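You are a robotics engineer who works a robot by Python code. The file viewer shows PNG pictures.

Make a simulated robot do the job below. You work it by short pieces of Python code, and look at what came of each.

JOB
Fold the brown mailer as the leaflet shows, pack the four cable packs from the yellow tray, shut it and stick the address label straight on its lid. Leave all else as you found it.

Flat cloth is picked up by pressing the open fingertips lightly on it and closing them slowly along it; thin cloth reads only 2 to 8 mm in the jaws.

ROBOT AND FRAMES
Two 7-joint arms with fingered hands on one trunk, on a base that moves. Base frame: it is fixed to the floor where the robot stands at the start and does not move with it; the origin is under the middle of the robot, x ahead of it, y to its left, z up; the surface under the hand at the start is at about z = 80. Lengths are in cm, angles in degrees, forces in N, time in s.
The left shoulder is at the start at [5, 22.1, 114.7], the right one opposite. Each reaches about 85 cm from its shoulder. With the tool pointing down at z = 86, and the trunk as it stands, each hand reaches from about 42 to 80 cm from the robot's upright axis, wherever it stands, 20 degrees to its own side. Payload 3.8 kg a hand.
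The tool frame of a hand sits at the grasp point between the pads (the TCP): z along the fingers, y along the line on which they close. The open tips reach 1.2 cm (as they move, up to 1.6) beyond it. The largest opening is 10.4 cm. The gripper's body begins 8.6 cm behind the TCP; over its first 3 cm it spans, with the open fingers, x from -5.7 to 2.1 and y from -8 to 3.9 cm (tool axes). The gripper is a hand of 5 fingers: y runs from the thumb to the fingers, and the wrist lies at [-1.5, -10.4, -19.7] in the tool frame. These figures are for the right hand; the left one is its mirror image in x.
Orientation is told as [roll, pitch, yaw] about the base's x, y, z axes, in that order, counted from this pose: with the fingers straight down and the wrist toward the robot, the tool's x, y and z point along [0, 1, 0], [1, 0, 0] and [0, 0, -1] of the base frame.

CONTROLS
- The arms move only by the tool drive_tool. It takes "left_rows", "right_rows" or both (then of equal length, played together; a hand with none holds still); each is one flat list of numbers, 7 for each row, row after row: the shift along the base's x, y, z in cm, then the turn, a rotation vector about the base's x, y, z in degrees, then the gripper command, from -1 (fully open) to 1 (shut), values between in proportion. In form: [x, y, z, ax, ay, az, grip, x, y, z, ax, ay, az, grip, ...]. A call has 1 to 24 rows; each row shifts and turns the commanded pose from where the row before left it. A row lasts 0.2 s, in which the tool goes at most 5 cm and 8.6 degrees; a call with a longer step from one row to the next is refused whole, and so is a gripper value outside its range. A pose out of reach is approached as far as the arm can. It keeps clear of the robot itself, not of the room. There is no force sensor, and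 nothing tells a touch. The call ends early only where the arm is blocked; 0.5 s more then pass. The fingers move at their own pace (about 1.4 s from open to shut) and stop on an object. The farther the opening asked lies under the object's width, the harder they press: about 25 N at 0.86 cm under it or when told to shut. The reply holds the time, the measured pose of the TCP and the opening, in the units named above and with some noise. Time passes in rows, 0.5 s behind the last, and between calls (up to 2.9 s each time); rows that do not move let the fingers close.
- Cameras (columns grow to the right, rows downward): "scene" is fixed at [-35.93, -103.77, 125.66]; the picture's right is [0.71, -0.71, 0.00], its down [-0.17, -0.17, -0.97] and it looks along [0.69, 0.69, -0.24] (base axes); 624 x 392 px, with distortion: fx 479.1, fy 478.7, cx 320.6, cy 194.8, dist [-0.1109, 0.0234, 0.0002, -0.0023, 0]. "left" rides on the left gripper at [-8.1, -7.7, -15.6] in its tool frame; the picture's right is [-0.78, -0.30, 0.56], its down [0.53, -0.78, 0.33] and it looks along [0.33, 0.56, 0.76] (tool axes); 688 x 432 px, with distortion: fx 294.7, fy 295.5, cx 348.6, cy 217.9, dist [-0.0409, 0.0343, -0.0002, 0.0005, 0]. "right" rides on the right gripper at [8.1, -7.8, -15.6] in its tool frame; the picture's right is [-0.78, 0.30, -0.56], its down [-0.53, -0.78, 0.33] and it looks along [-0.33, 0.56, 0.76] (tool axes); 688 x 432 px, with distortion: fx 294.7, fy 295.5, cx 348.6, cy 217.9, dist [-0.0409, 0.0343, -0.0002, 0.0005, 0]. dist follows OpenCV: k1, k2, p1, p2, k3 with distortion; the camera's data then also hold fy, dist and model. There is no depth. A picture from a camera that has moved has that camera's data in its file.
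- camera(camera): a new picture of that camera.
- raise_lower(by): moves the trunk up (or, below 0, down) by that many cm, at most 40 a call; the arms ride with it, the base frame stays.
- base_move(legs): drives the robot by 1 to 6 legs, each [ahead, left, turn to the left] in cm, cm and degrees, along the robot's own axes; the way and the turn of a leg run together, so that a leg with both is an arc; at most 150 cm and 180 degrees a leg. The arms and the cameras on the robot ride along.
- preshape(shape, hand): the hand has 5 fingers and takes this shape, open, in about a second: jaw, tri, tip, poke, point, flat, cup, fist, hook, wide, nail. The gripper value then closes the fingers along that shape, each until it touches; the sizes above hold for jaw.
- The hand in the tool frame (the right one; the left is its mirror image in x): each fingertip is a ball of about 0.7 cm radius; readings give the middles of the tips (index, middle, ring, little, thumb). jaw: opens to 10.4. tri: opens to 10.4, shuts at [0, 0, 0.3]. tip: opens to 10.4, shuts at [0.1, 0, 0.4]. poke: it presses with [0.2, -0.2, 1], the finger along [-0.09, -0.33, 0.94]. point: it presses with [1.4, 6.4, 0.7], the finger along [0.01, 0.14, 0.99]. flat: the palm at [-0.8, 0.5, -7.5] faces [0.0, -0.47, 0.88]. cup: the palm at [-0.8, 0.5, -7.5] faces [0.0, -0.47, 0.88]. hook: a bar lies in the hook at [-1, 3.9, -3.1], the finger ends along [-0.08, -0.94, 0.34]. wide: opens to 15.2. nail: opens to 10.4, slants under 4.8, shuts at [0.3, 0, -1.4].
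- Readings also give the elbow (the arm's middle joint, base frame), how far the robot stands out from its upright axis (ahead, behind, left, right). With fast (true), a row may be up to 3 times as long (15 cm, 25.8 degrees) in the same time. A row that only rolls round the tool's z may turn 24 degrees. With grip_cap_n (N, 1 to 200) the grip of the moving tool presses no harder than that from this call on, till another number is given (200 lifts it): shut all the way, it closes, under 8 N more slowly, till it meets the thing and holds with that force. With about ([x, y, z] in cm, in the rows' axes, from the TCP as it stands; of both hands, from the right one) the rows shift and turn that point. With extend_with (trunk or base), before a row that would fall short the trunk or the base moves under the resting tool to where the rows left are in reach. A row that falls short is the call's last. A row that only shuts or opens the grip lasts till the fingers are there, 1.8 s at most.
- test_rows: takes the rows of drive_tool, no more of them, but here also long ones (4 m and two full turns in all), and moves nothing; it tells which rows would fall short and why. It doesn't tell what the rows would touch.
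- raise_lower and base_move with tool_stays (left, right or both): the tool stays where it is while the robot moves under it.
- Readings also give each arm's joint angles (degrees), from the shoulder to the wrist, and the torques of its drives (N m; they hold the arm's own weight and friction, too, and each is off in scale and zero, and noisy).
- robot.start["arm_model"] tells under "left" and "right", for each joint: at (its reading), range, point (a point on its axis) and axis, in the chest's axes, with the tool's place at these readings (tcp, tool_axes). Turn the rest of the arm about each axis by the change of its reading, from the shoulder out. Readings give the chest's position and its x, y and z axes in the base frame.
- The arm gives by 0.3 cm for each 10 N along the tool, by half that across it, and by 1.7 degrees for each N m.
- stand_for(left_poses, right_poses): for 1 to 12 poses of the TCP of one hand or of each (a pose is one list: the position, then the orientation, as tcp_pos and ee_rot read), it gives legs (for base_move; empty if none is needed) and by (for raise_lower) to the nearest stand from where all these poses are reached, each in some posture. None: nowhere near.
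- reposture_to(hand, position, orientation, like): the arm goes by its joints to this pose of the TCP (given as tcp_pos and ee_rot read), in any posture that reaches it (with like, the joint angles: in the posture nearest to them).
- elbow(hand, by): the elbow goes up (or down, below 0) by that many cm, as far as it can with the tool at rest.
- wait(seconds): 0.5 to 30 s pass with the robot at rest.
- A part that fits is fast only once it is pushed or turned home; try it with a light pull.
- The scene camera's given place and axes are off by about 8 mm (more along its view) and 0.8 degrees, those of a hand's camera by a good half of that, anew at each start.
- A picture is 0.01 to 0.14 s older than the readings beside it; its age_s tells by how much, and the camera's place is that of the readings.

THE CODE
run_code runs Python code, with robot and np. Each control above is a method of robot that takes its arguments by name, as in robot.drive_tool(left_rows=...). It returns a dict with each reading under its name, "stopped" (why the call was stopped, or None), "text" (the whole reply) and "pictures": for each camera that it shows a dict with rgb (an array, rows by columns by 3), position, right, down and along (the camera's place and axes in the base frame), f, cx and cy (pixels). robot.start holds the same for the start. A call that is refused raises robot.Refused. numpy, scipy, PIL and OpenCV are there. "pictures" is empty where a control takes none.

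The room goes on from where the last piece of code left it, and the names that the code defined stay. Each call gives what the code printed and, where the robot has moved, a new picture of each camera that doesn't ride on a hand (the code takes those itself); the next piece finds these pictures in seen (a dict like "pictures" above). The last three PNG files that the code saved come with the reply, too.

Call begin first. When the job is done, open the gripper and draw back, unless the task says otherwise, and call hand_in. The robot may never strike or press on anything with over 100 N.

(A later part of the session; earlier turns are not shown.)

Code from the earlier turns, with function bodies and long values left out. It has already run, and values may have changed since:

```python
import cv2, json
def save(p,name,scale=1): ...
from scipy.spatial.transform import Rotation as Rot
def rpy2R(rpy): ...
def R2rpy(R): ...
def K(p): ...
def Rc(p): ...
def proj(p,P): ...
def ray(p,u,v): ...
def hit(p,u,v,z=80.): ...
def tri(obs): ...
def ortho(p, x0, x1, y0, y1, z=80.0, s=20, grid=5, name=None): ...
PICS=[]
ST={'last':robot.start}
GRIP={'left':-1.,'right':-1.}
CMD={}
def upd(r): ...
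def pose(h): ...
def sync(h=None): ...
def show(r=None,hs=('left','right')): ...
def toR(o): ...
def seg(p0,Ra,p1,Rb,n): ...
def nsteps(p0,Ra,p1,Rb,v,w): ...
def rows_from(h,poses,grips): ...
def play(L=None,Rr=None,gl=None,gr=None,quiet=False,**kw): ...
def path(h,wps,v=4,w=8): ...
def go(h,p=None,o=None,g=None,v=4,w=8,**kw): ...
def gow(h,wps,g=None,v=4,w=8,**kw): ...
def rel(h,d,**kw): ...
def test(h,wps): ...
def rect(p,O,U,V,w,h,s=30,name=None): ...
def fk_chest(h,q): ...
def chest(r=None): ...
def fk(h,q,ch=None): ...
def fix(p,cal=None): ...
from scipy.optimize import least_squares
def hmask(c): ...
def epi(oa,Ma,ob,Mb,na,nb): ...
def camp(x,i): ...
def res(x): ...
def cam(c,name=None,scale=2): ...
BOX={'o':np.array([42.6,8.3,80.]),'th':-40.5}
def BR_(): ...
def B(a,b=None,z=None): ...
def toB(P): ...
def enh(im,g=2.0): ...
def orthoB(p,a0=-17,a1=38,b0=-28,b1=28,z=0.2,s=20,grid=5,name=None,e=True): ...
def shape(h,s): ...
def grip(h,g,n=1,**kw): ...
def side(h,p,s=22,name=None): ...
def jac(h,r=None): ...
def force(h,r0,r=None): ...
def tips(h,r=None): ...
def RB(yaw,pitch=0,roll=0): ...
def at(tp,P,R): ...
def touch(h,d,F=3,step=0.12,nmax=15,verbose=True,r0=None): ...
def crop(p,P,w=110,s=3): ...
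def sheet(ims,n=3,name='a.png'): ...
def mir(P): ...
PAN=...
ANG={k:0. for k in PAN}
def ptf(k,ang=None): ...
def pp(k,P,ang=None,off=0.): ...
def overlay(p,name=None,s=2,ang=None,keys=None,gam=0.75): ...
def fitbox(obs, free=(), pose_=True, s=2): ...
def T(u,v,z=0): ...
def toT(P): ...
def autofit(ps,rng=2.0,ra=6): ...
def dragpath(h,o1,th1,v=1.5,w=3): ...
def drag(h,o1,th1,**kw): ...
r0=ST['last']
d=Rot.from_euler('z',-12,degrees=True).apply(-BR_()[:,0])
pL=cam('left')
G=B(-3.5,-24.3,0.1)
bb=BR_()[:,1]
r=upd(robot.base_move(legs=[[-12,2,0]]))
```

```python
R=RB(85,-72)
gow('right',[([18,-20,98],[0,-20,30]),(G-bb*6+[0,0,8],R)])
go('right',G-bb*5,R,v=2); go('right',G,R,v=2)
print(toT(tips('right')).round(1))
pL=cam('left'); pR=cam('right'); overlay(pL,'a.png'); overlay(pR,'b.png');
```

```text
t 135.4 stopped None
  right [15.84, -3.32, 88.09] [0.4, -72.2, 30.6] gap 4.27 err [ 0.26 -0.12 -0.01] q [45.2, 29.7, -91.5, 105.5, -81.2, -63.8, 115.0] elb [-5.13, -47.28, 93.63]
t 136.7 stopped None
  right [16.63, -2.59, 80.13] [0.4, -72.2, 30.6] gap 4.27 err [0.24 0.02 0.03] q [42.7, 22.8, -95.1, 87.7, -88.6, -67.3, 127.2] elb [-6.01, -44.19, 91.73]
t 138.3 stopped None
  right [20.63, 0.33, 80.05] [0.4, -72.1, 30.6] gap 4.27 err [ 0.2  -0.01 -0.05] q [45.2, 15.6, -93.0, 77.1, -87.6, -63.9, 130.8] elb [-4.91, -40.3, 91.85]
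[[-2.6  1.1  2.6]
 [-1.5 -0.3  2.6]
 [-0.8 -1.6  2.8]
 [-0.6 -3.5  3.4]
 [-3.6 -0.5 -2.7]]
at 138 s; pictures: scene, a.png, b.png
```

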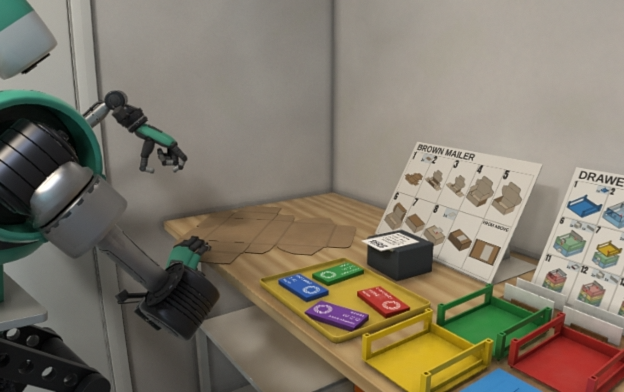

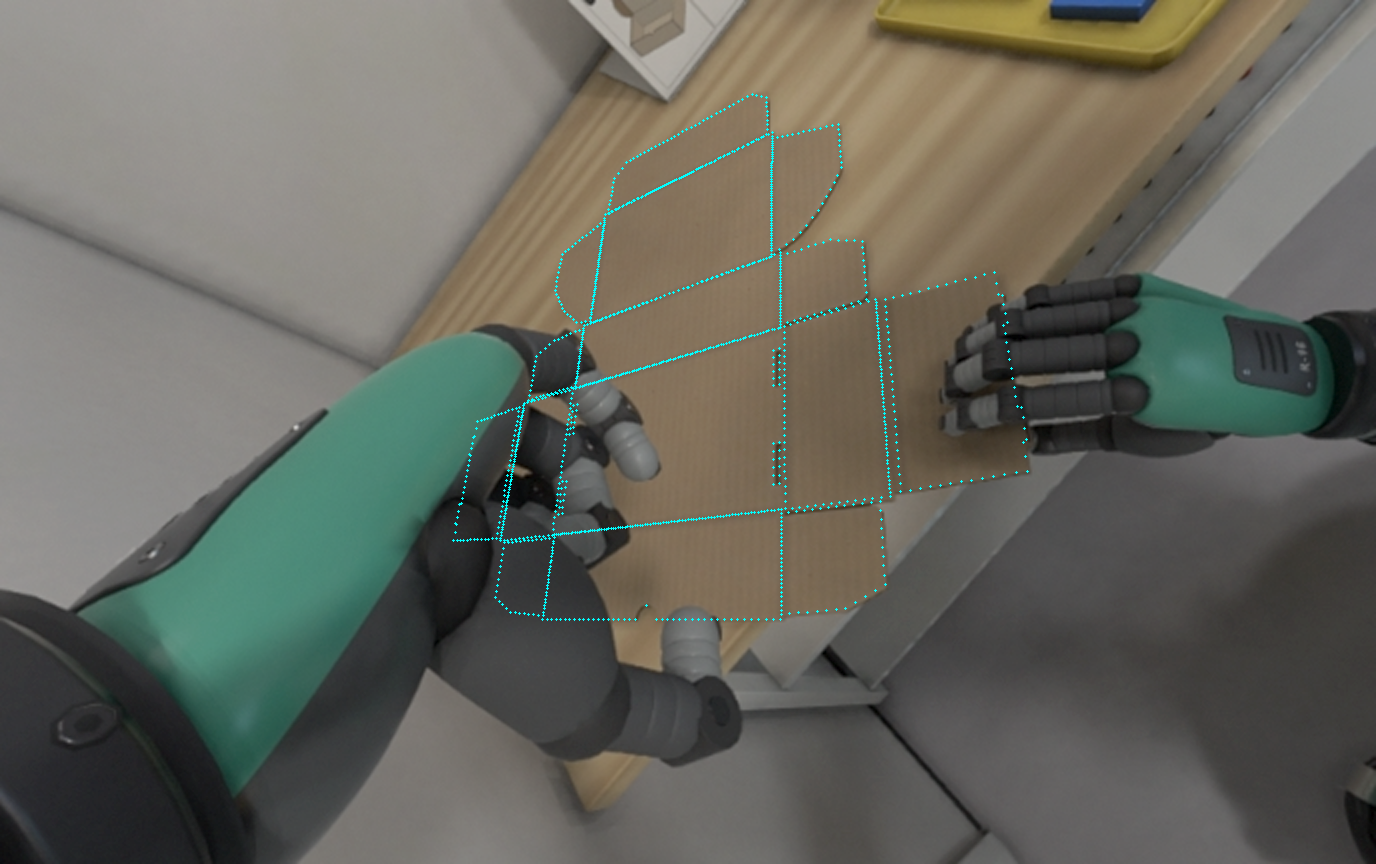

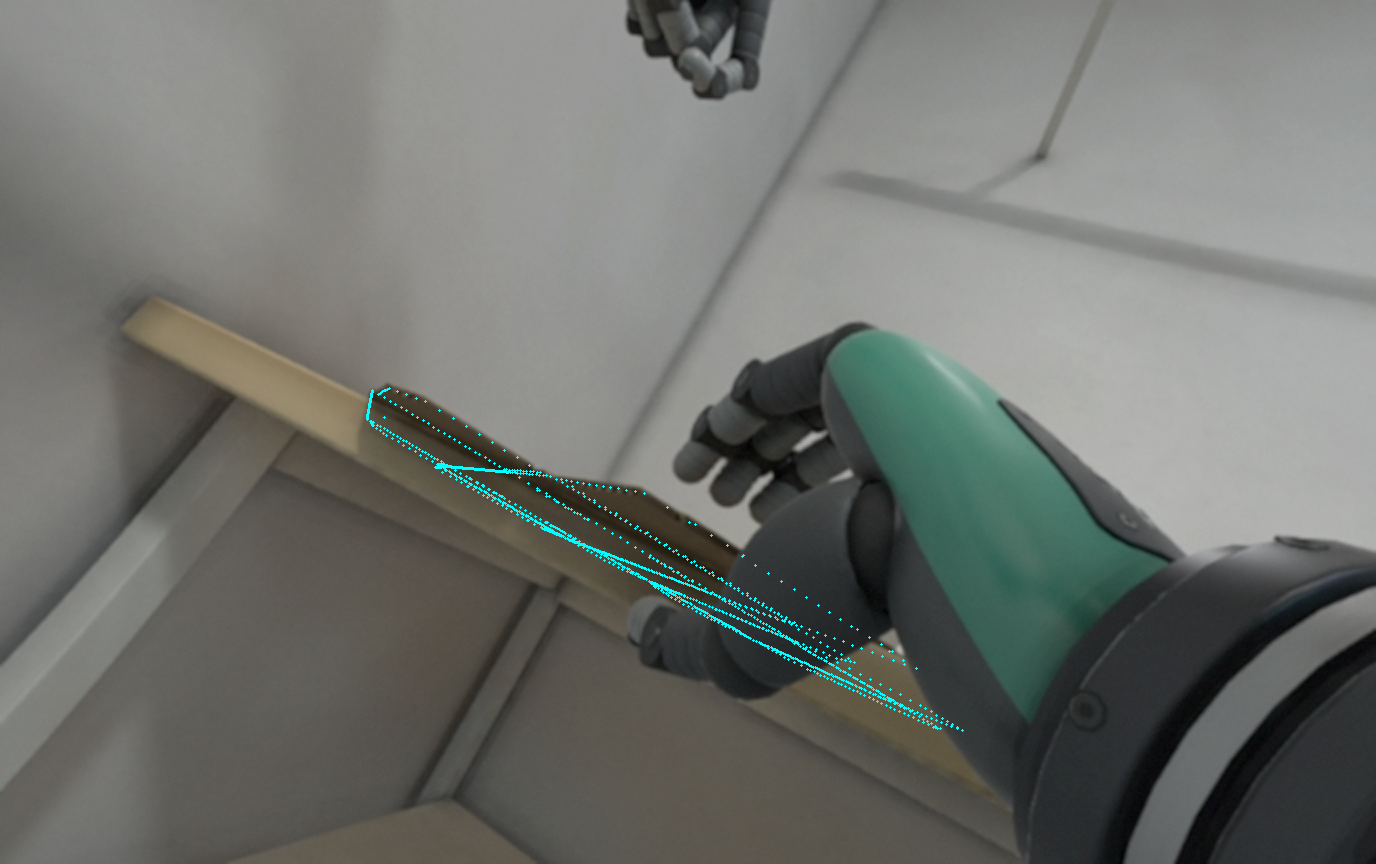

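```python
r0=ST['last']
go('right',CMD['right'][0]+[0,0,0.2],quiet=True)
grip('right',1.0); print(force('right',r0).round(1))
pL=cam('left'); overlay(pL,'b.png')
drag('right',T(10.5,9.0),-48.7,v=1.2)
print(force('right',r0).round(1))
pL=cam('left'); autofit([pL],rng=2.1,ra=9); overlay(pL,'a.png');
```

```text
grip right 1.0 gap 0.18 [[0.5, 0.62, 0.39], [-1.01, 0.67, 0.41], [-2.74, 0.62, -0.03], [-4.3, 0.43, -1.24], [0.04, -0.76, 0.28]]
[-0.4 -0.4  1.8]
t 143.4 stopped None
  right [15.23, -6.01, 80.32] [-0.9, -72.1, 37.0] gap 0.06 err [0.31 0.09 0.02] q [44.8, 31.3, -98.2, 93.9, -92.4, -65.9, 132.4] elb [-6.12, -48.25, 93.39]
[3.4 4.4 4. ]
box [ 35.08   7.89 -47.9 ] T [10.   9.5  0. ] score 3.56
at 143 s; pictures: scene, b.png, a.png
```

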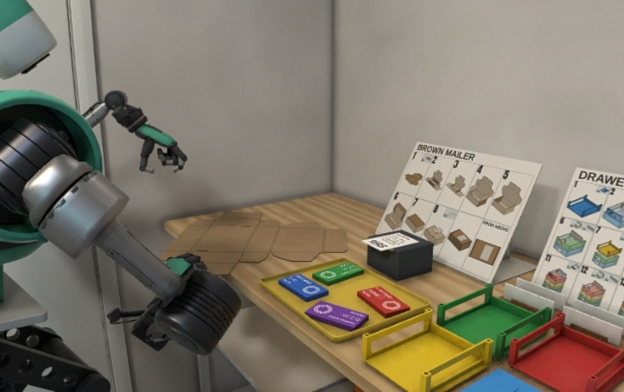

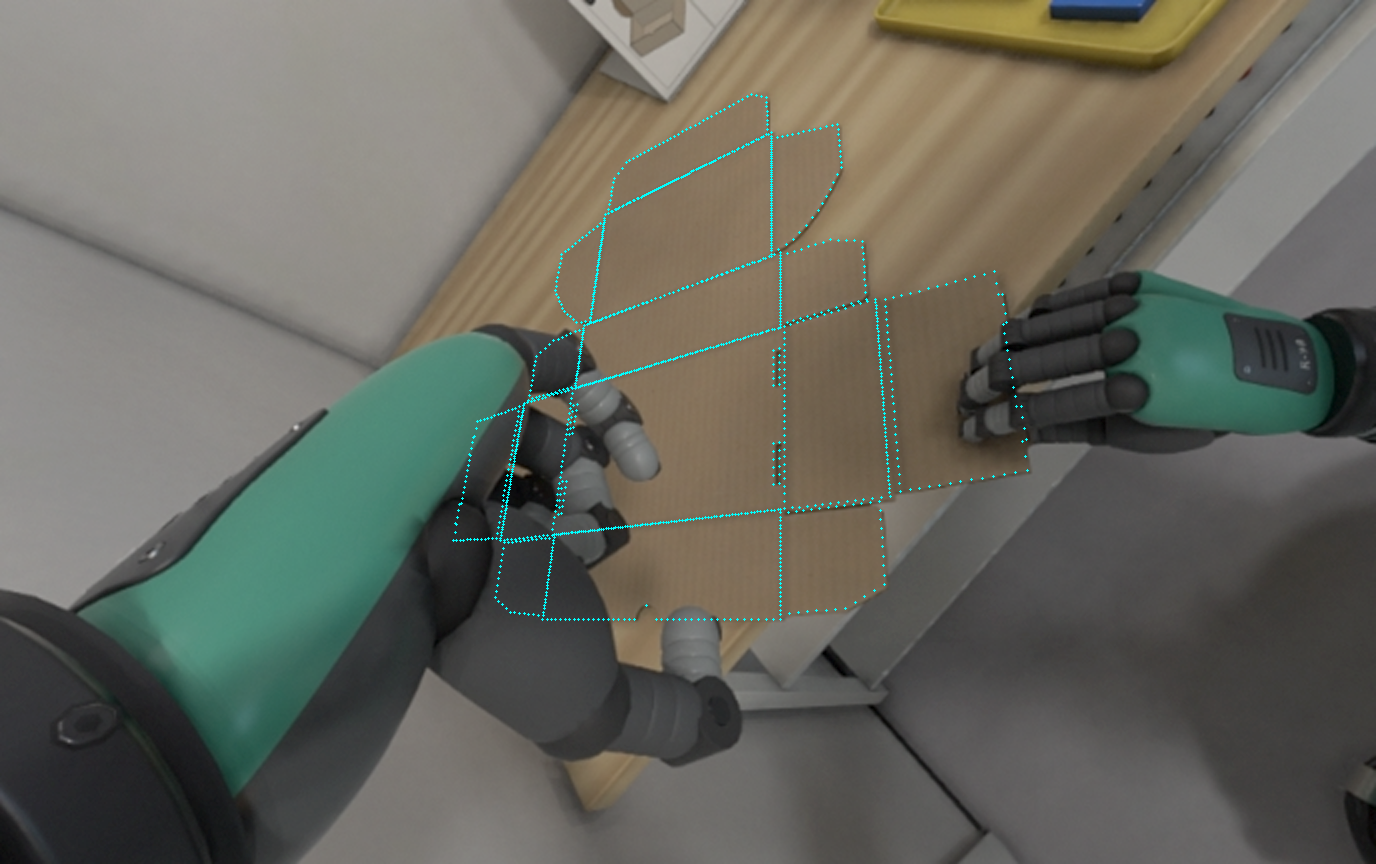

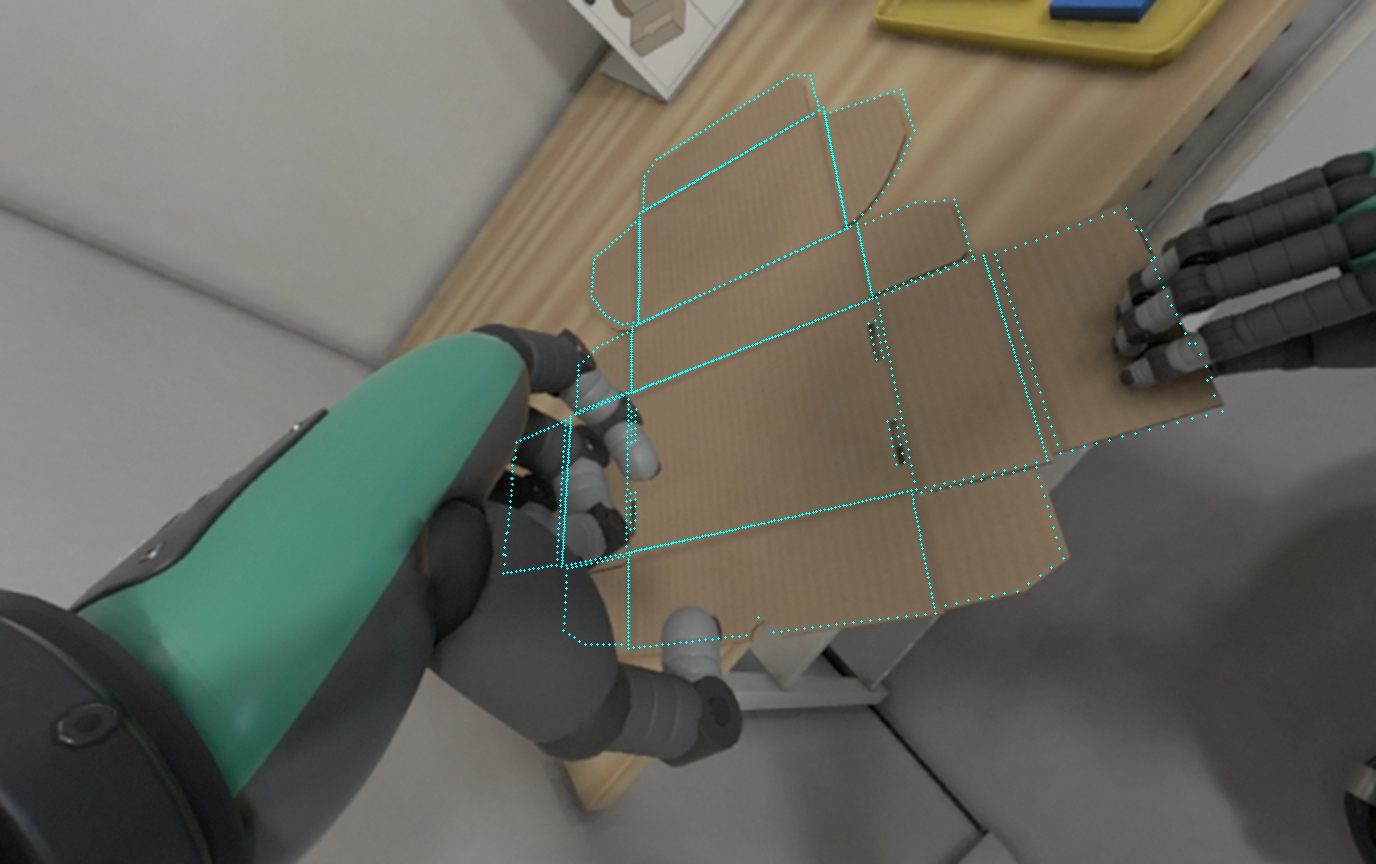

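```python
grip('right',0.2)
bb=BR_()[:,1]; p=CMD['right'][0]
gow('right',[(p-bb*4.5,None),(p-bb*4.5+[0,0,10],None),([16,-20,98],[0,-20,30]),([20,-18,98],[0,0,35])])
r=upd(robot.base_move(legs=[[6,0,0]])); sync(); show()
grip('right',-1.0)
print(test('right',[(B(2,-5,10),RB(90)),(B(2,-5,1),RB(90))])[:200])
```

```text
grip right 0.2 gap 4.17 [[0.61, 2.78, 0.45], [-1.09, 2.78, 0.42], [-2.88, 2.95, -0.01], [-4.29, 2.97, -1.17], [-0.05, -2.96, 0.22]]
t 147.3 stopped None
  right [14.39, -15.54, 94.68] [0.9, -41.1, 32.0] gap 4.2 err [-5.61  2.46 -3.32] q [63.8, 63.7, -86.2, 143.8, -18.4, -53.1, 86.2] elb [-7.48, -60.64, 106.27]
t 148.5 stopped None
  left [25.38, 13.18, 100.32] [0.2, -0.1, -29.8] gap 4.46 err [0. 0. 0.] q [47.2, 48.9, -16.5, 111.2, 67.6, -89.5, -1.0] elb [-7.81, 30.55, 101.56]
  right [20.12, -15.18, 94.86] [0.8, -41.2, 31.8] gap 4.2 err [0. 0. 0.] q [63.8, 63.6, -86.1, 143.7, -18.1, -53.2, 86.1] elb [-1.46, -60.06, 105.92]
grip right -1.0 gap 10.2 [[0.74, 5.86, 0.29], [-1.09, 5.9, 0.44], [-2.84, 6.01, -0.04], [-4.19, 5.43, -1.7], [0.02, -5.98, 0.14]]
every row is in reach
right fingertips at the last pose, as now bent (base frame): [[36.9, 7.6, 80.6], [38.1, 6.2, 80.5], [39.3, 5.0, 80.9], [39.8, 3.6, 82.7], [28.5, -0.9, 80.8]]
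at 150 s; pictures: scene
```

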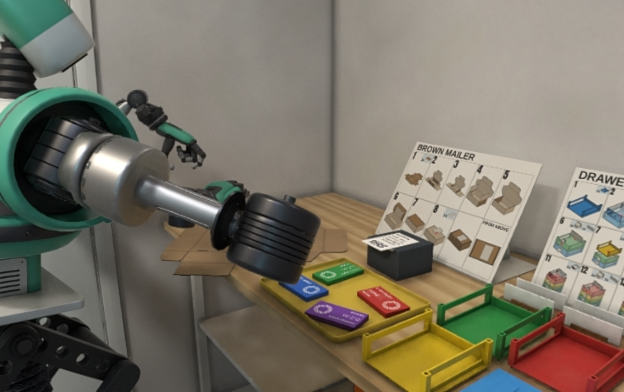

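```python
class Short(Exception): pass
def play(L=None,Rr=None,gl=None,gr=None,quiet=False,check=True,**kw):
    d={}
    if L is not None: d['left']=(L,gl)
    if Rr is not None: d['right']=(Rr,gr)
    n=max(len(v[0]) for v in d.values())
    for h,(ps,g) in list(d.items()):
        ps=list(ps)+[ps[-1]]*(n-len(ps))
        if g is None: g=GRIP[h]
        g=[g]*n if np.isscalar(g) else list(g)+[g[-1]]*(n-len(g))
        d[h]=(ps,g)
    for i in range(0,n,24):
        args={h+'_rows':sum(rows_from(h,ps[i:i+24],g[i:i+24]),[]) for h,(ps,g) in d.items()}
        if check and n>1:
            t=robot.test_rows(**args)['text']
            if 'short' in t: raise Short(t[:500])
        r=upd(robot.drive_tool(**args,**kw))
        for h,(ps,g) in d.items(): CMD[h]=ps[i:i+24][-1]; GRIP[h]=g[i:i+24][-1]
        tail=r['text'].split('chest axes')[-1].split('\n',1)[-1]
        if r['stopped'] or 'short' in tail:
            for h in d: sync(h)
            show(r,list(d)); raise Short(str(r['stopped'])+' | '+tail)
    if not quiet: show(r,list(d))
    return r
def hold(h,P,R,F=8,z0=1.75):
    go(h,np.array([P[0],P[1],80+z0]),R,v=2.5,quiet=True); r0=ST['last']
    touch(h,[0,0,-1],F=F,step=0.25,nmax=7,verbose=False,r0=r0); print(h,'holds',force(h,r0).round(1),toB(CMD[h][0]).round(2),toB(tips(h))[[0,4]].round(1).tolist())
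play(L=path('left',[(B(-19,-1,14),RB(0,-15))]),Rr=path('right',[(B(2,-12,14),RB(85,-10)),(B(2.5,-4,8),RB(90))]))
hold('right',B(2.5,-4,0),RB(90))
pL=cam('left');pR=cam('right'); autofit([pL,pR],rng=1,ra=3); overlay(pL,'a.png');overlay(pR,'b.png'); show()
```

```text
t 152.6 stopped None
  left [21.62, 21.44, 93.71] [0.2, -15.0, -47.8] gap 4.46 err [ 0.02  0.12 -0.29] q [13.4, 52.5, 12.2, 105.3, 92.1, -76.5, -43.7] elb [-18.13, 31.68, 98.13]
  right [34.09, 3.38, 87.88] [0.0, 0.5, 41.9] gap 10.2 err [ 0.31  0.02 -0.12] q [85.4, 5.3, -84.9, 67.5, 59.5, -56.1, 30.4] elb [11.98, -33.92, 108.62]
right holds [ 0.1 -1.   8. ] [ 2.5 -4.   1. ] [[2.0, 2.2, 1.1], [2.5, -9.7, 1.2]]
box [ 34.76   8.17 -46.57] T [9.6 9.7 0. ] score 8.22
t 155.1 stopped None
  left [21.55, 21.59, 93.77] [0.3, -15.1, -47.8] gap 4.46 err [-0.05  0.27 -0.23] q [13.5, 52.6, 12.4, 105.4, 92.2, -76.6, -43.6] elb [-18.01, 31.8, 98.09]
  right [34.03, 3.53, 81.4] [-0.2, -0.5, 42.0] gap 10.16 err [0.25 0.17 0.4 ] q [80.3, 4.0, -88.6, 63.6, 55.2, -48.9, 31.7] elb [10.81, -33.02, 106.2]
at 155 s; pictures: scene, a.png, b.png
```

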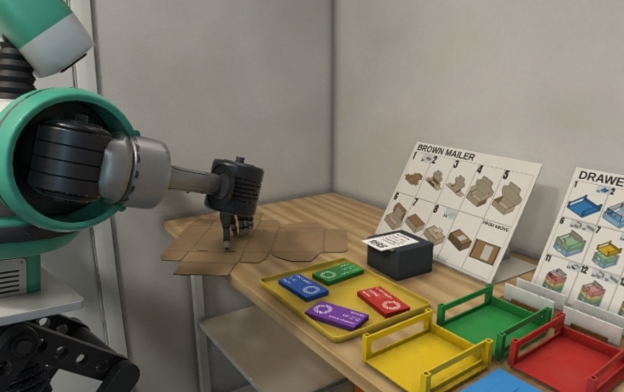

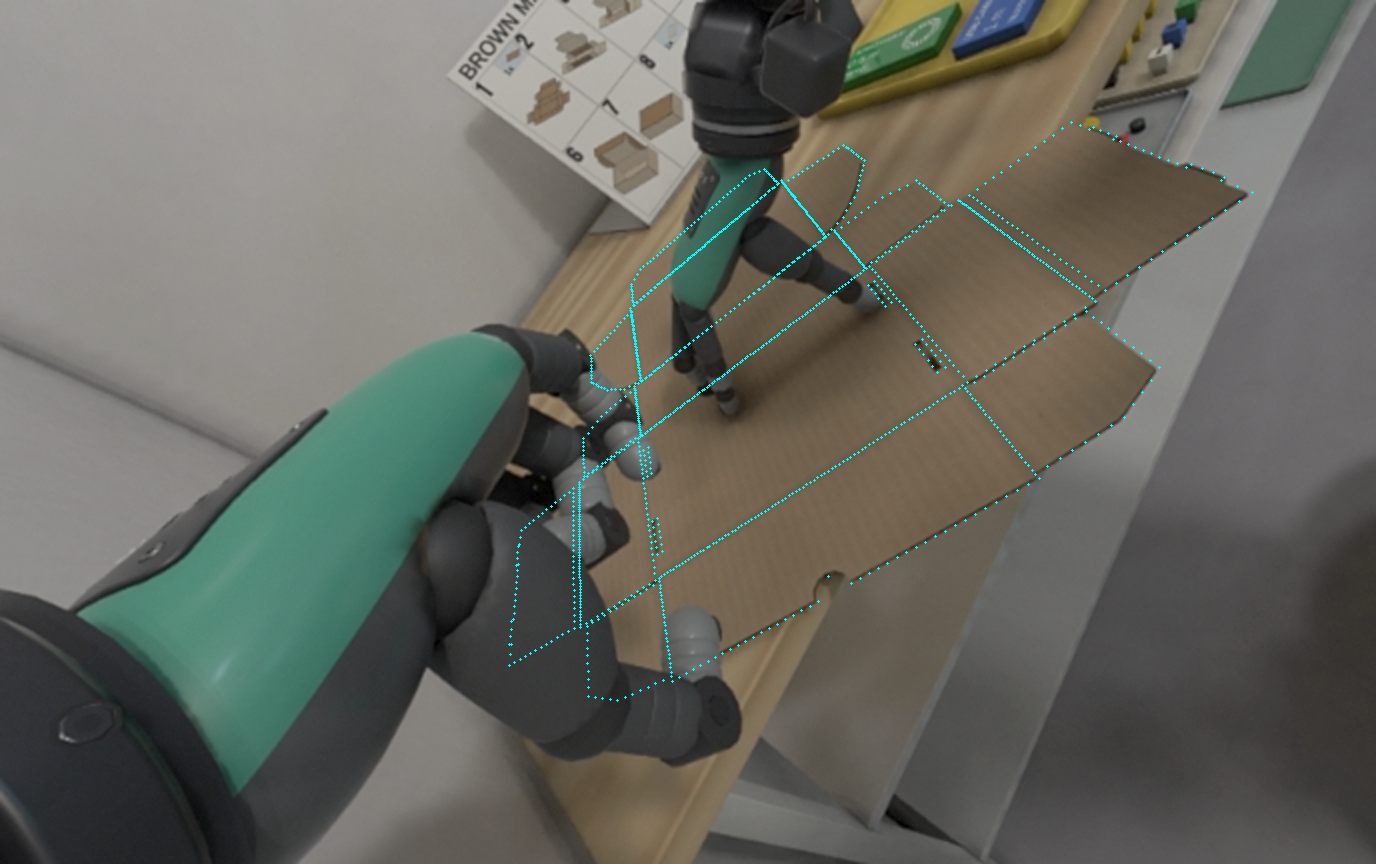

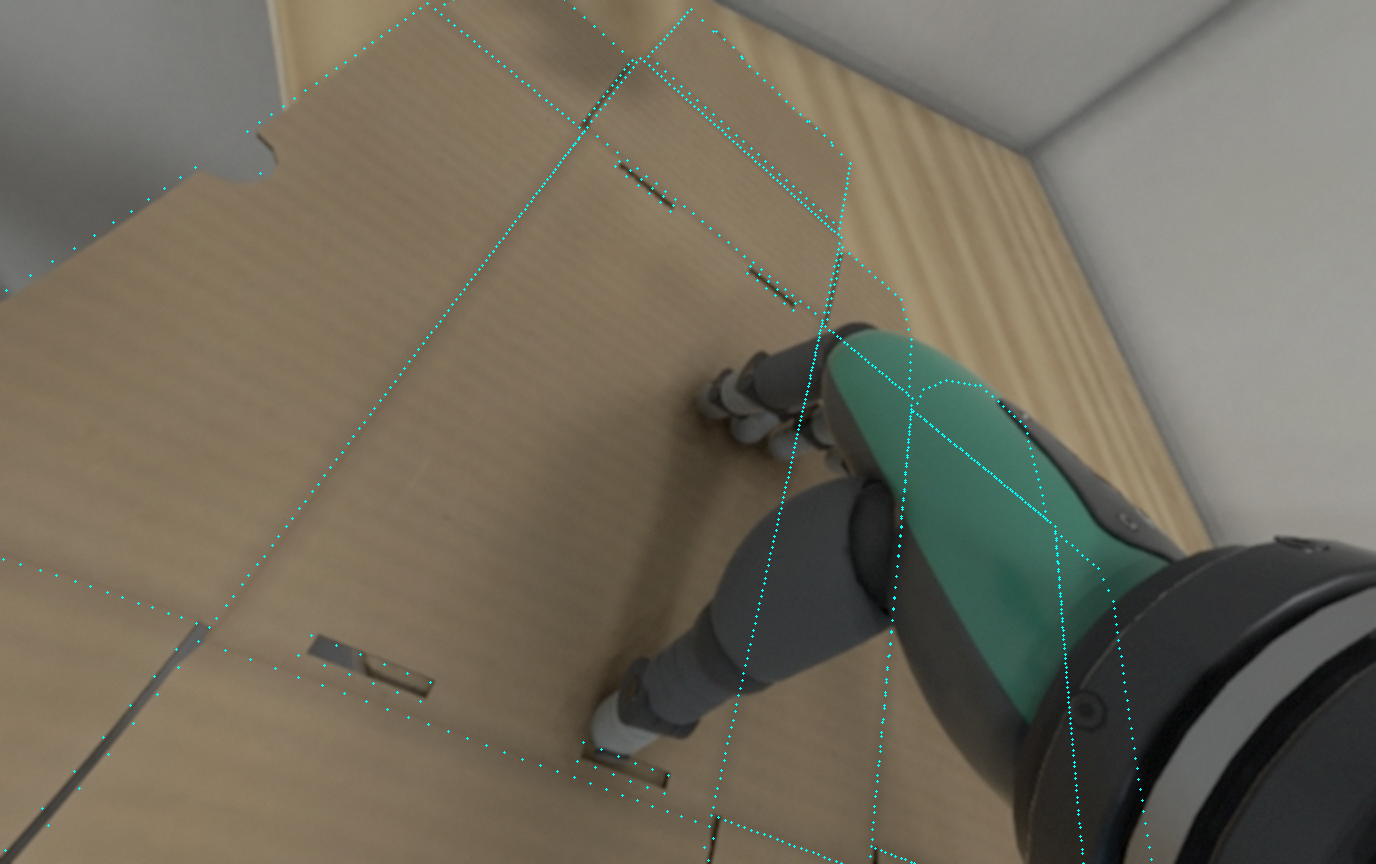

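```python
def wallclear(h,p,R):
    s=1 if h=='right' else -1
    S=[((s*-1.5,-10.4,-19.7),7),((s*-1.5,-7,-15),4.5),((s*8.1,-7.8,-15.6),4),((s*-4.3,5.7,-2),1.5),((s*-4,3,-8),2.5),((0,-6,-1),1.5)]
    return min(37.4-toT(p+R@np.array(c))[1]-r for c,r in S)
def arcpt(k,ab,th,off=0.85):
    a=dict(ANG); a[k]=th; return B(pp(k,ab,a,off=-off)[0])
def edgefit(ps,k,lo,hi,keys=None,step=1.):
    G=[]
    for p in ps:
        g=cv2.GaussianBlur(np.log(p['rgb'].astype(np.float32)+4),(0,0),0.8); G.append((np.gradient(g,axis=1),np.gradient(g,axis=0)))
    out=[]
    for th in np.arange(lo,hi+.01,step):
        a=dict(ANG);a[k]=th; sc=0
        for kk in keys or [k]:
            Q=pp(kk,PAN[kk][3],a); Q=np.vstack([Q,Q[:1]]); F0=np.array(PAN[kk][3]);F0=np.vstack([F0,F0[:1]])
            for i in range(len(Q)-1):
                D=B(np.linspace(Q[i],Q[i+1],max(3,int(np.linalg.norm(Q[i+1]-Q[i])*2))))
                for p,(gx,gy) in zip(ps,G):
                    uv=proj(p,D); t=np.gradient(uv,axis=0); t/=np.linalg.norm(t,axis=1)[:,None]+1e-9
                    ok=(uv[:,0]>1)&(uv[:,0]<gx.shape[1]-2)&(uv[:,1]>1)&(uv[:,1]<gx.shape[0]-2)
                    if not ok.any(): continue
                    u,v=uv[ok].round().astype(int).T; t=t[ok]
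                    e=np.linalg.norm(gx[v,u]*t[:,1:2]-gy[v,u]*t[:,:1],axis=1)-np.linalg.norm(gx[v,u]*t[:,:1]+gy[v,u]*t[:,1:2],axis=1)
                    sc+=np.clip(e,-.02,.06).sum()
        out.append((sc,th))
    out.sort(reverse=True); ANG[k]=out[0][1]; print('fit',k,[(round(t),round(float(s),1)) for s,t in out[:5]])
TH=np.array(ST['last']['left_fingertips'][4])
R=RB(10,-25)
wp=[(at(TH,B(-17,-4,4),R),R),(at(TH,B(-17,-4,-1.1),R),R),(at(TH,B(-13.5,-4,-1.1),R),R)]
print([round(wallclear('left',*w),1) for w in wp])
gow('left',wp,v=2); r0=ST['last']
for th in [5,10,20,30,40,50]:
    R=RB(10,-25+th*0.35); r=go('left',at(TH,arcpt('F',(-13.4,-4),th),R),R,v=1,quiet=True); print(th,(force('left',r0)@BR_()).round(1),toB(tips('left')[4]).round(2))
ANG['F']=50; pR=cam('right'); edgefit([pR],'F',30,65); overlay(pR,'b.png')
go('left',at(TH,B(-17.5,-4,3.5),R),R,v=1.5,quiet=True); rel('left',[0,0,5],quiet=True)
pL=cam('left');pR=cam('right'); edgefit([pL,pR],'F',0,60,['F','eFR']); overlay(pL,'a.png');overlay(pR,'c.png');
```

```text
[np.float64(5.3), np.float64(5.3), np.float64(7.4)]
t 157.8 stopped None
  left [25.53, 13.26, 78.74] [0.0, -24.9, -36.9] gap 4.43 err [ 0.2   0.01 -0.02] q [4.1, 32.4, 2.3, 102.3, 76.3, -50.6, -50.5] elb [-20.59, 23.92, 90.22]
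5 [ 2.2  0.6 -3.3] [-13.21  -3.8   -0.48]
10 [ 2.9  1.  -5.3] [-13.39  -3.62   0.06]
20 [ 0.9  0.8 -4.8] [-13.33  -3.81   1.22]
30 [ 0.2  0.1 -5.7] [-12.89  -3.84   2.31]
40 [ 0.1  0.1 -6.9] [-12.49  -3.9    3.2 ]
50 [-3.2 -1.3 -7. ] [-12.01  -3.79   3.96]
fit F [(58, 1.1), (57, 1.1), (62, 1.0), (59, 1.0), (54, 1.0)]
fit F [(2, 6.0), (54, 5.6), (55, 5.5), (1, 5.5), (5, 5.4)]
at 166 s; pictures: scene, b.png, a.png, c.png
```

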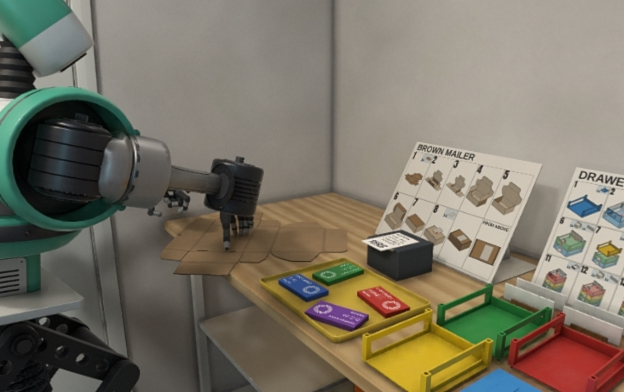

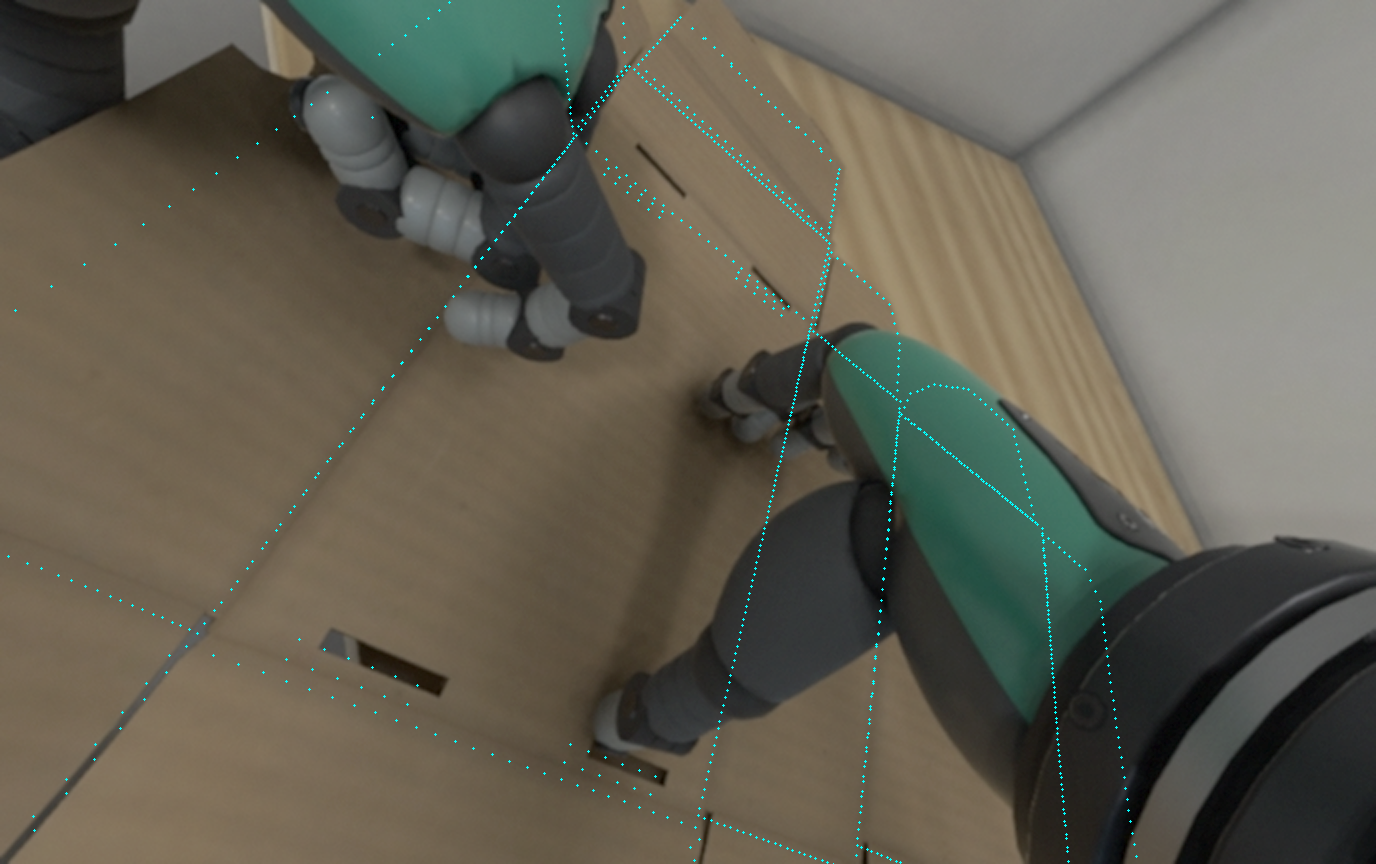

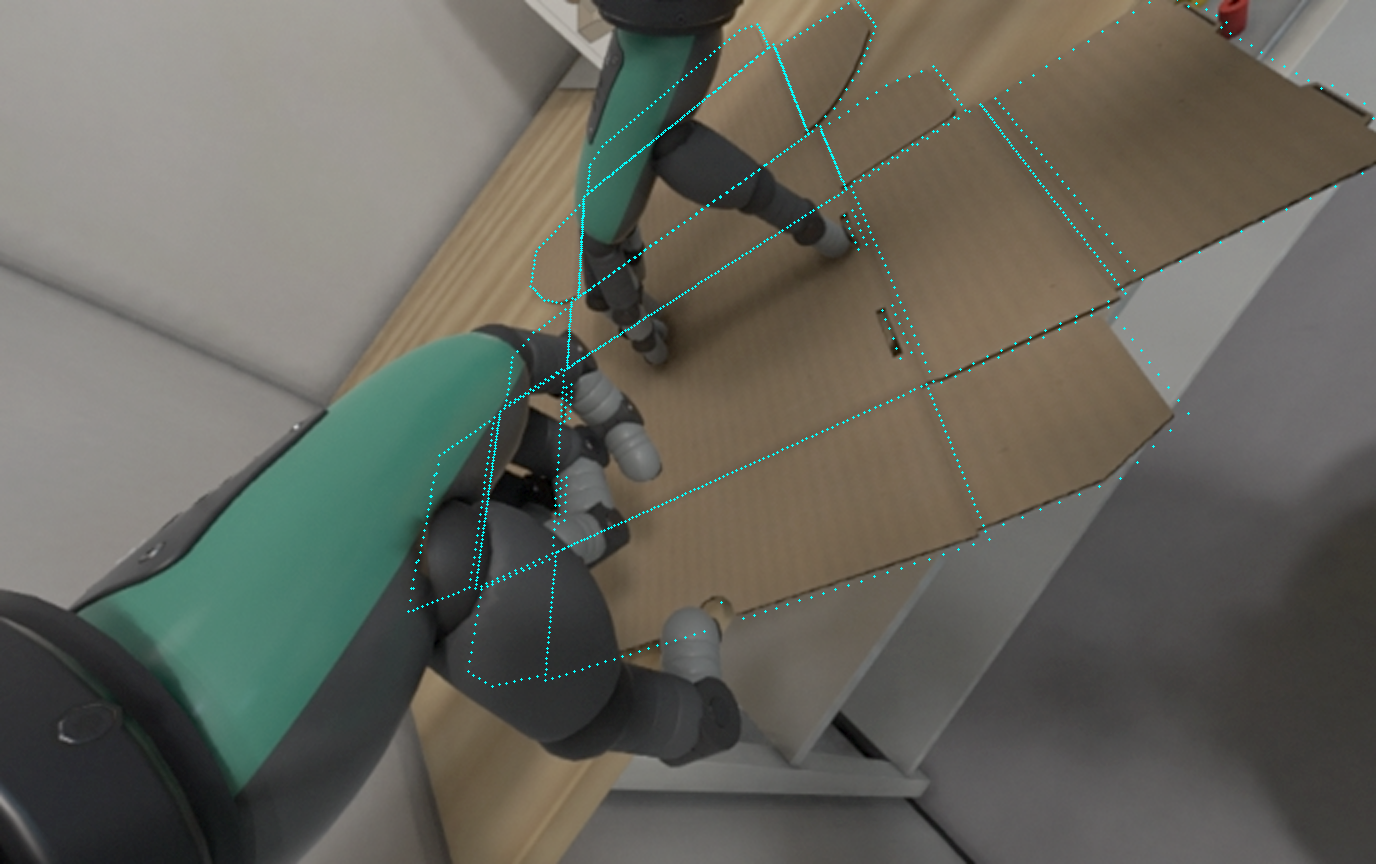

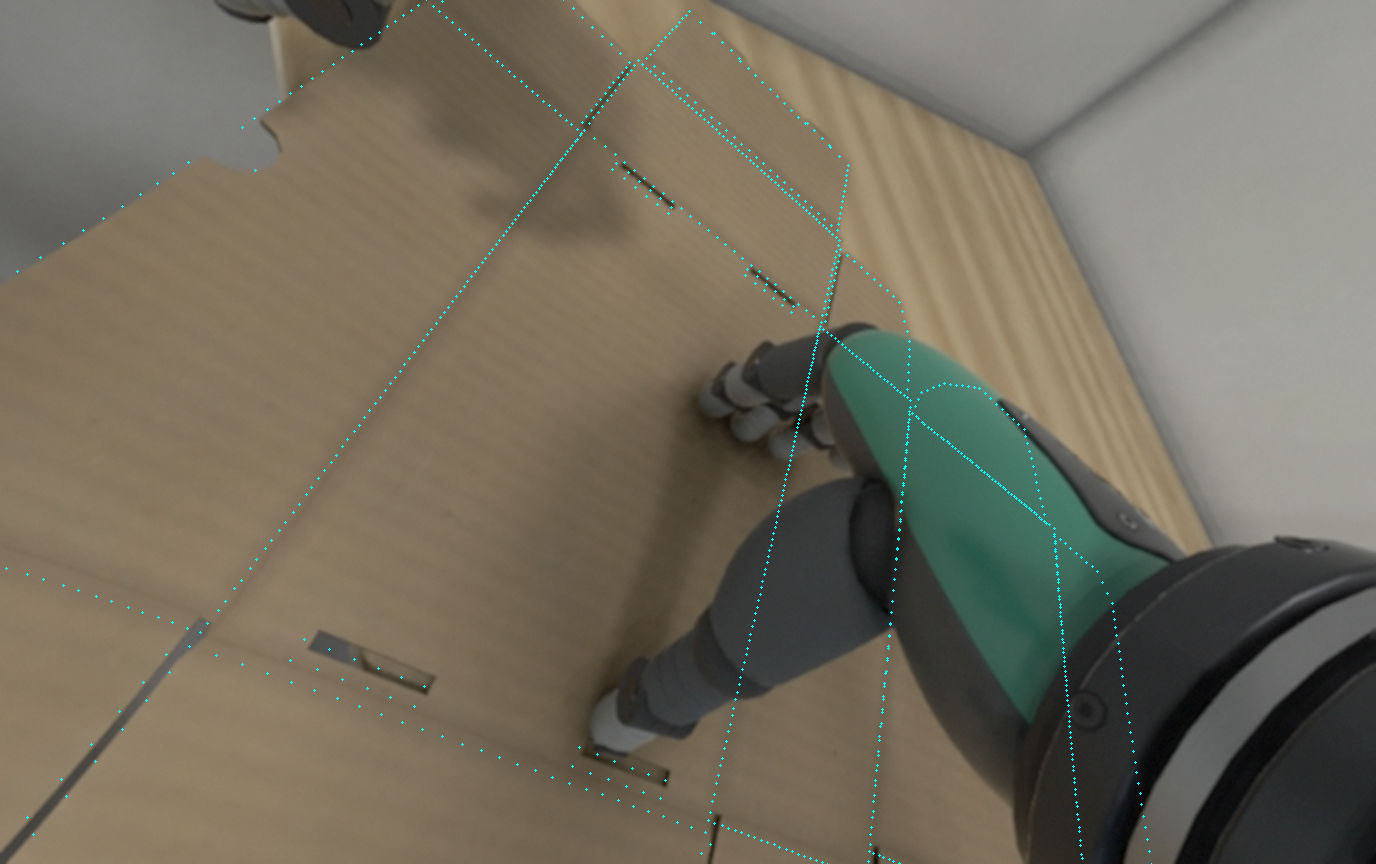

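```python
pq=PICS[-3]
obs=[('base',(-5.3,10.66),637,145),('base',(-2.3,10.66),685,196),('base',(2.3,10.66),752,268),('base',(5.3,10.66),790,308),('base',(-5.3,-10.66),326,638),('base',(-2.3,-10.66),443,688),('base',(5.3,-10.66),664,778),('F',(-14.3,-1),233,45)]
def f(x):
    Q=Rot.from_rotvec(np.radians(x[3:6])).as_matrix(); a=dict(ANG);a['F']=x[6]
    return np.concatenate([proj(pq,B(pp(k,ab,a)[0]@Q.T+x[:3]))[0]-np.array([u,v])/2 for k,ab,u,v in obs])
so=least_squares(f,[0,0,0.5,0,5,0,25]); print(so.x.round(1),so.fun.round(1))
print(pq['rd']['right_tcp_pos'],pq['rd']['right_ee_rot'],pq['rd']['right_fingertips'],(force('right',r0,pq['rd'])@BR_()).round(1))
```

```text
[ 0.4  0.3  0.9  0.7  8.7  0.1 18.9] [-0.4 -0.1  0.3  0.6  0.1 -0.   0.4  0.5 -0.4  0.4  0.5 -0.2 -0.1 -0.7
 -0.1 -0.1]
[34.16, 3.35, 81.84] [-0.2, -0.9, 41.8] [[0.64, 5.61, 0.29], [-1.17, 6.01, 0.4], [-2.84, 6.01, -0.04], [-4.26, 5.49, -1.82], [0.12, -5.86, 0.08]] [ 2.  -0.1  5.6]
at 166 s; pictures: none, as the robot has not moved
```

```python
ANG['F']=2; autofit([pL,pR],rng=0.9,ra=3)
rel('right',[0,0,2],quiet=True); go('right',B(0.2,-4.5,3),RB(90),quiet=True); hold('right',B(0.2,-4.5,0),RB(90),F=13)
pR=cam('right'); autofit([pR],rng=0.6,ra=1.5)
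R=RB(10,-25)
gow('left',[(at(TH,B(-17,-3.5,4),R),R),(at(TH,B(-17,-3.5,-1.1),R),R),(at(TH,B(-13.5,-3.5,-1.1),R),R)],v=2); r0=ST['last']
for th,rr in [(10,6.3),(20,6.3),(30,6.2),(40,6.1),(50,6.0),(58,5.9)]:
    R=RB(10,-25+th*0.3); r=go('left',at(TH,arcpt('F',(-7.15-rr,-3.5),th),R),R,v=1,quiet=True); print(th,(force('left',r0)@BR_()).round(1),toB(tips('left')[4]).round(2),(force('right',r0)@BR_()).round(1),r['right_tcp_pos'])
ANG['F']=55; pR=cam('right'); overlay(pR,'b.png')
go('left',at(TH,B(-17.5,-3.5,4.5),R),R,v=1.5,quiet=True); rel('left',[0,0,5],quiet=True)
pL=cam('left');pR=cam('right'); autofit([pL,pR],rng=0.9,ra=3); edgefit([pL,pR],'F',10,60,['F','eFR']); overlay(pL,'a.png');overlay(pR,'c.png');
```

```text
box [ 35.08   8.21 -46.29] T [10.   9.8  0. ] score 7.57
right holds [-0.1 -0.5 13.9] [ 0.2  -4.5   0.25] [[-0.3, 1.7, 1.2], [0.3, -10.3, 0.9]]
box [ 35.12   7.96 -46.37] T [10.   9.6  0. ] score 4.65
t 174.9 stopped None
  left [26.29, 13.6, 78.74] [0.2, -24.9, -36.8] gap 4.33 err [ 0.26  0.25 -0.02] q [6.1, 30.5, 2.6, 100.3, 75.0, -52.3, -51.4] elb [-19.68, 22.8, 89.76]
10 [ 1.7  0.  -2.1] [-13.48  -3.2    0.18] [0.1 0.4 0.6] [32.22, 5.05, 81.23]
20 [ 3.3  0.1 -6.1] [-13.33  -3.43   1.04] [-0.1  1.2  0. ] [32.22, 5.06, 81.23]
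30 [-0.4 -1.8 -5.4] [-13.09  -3.18   2.11] [ 0.3  2.1 -0.4] [32.23, 5.08, 81.23]
40 [-1.8 -1.7 -5.2] [-12.32  -3.24   3.07] [ 0.6  1.8 -0.1] [32.32, 5.01, 81.21]
50 [-2.6 -1.9 -3.5] [-11.69  -3.18   3.9 ] [0.4 1.8 0.1] [32.3, 5.05, 81.23]
58 [-3.8 -2.2 -3.2] [-11.07  -3.2    4.33] [0.5 1.9 0. ] [32.31, 5.02, 81.24]
box [ 35.2    8.11 -46.35] T [10.1  9.7  0. ] score 4.93
fit F [(32, 9.1), (33, 8.8), (29, 8.8), (30, 8.7), (28, 8.2)]
at 186 s; pictures: scene, b.png, a.png, c.png
```

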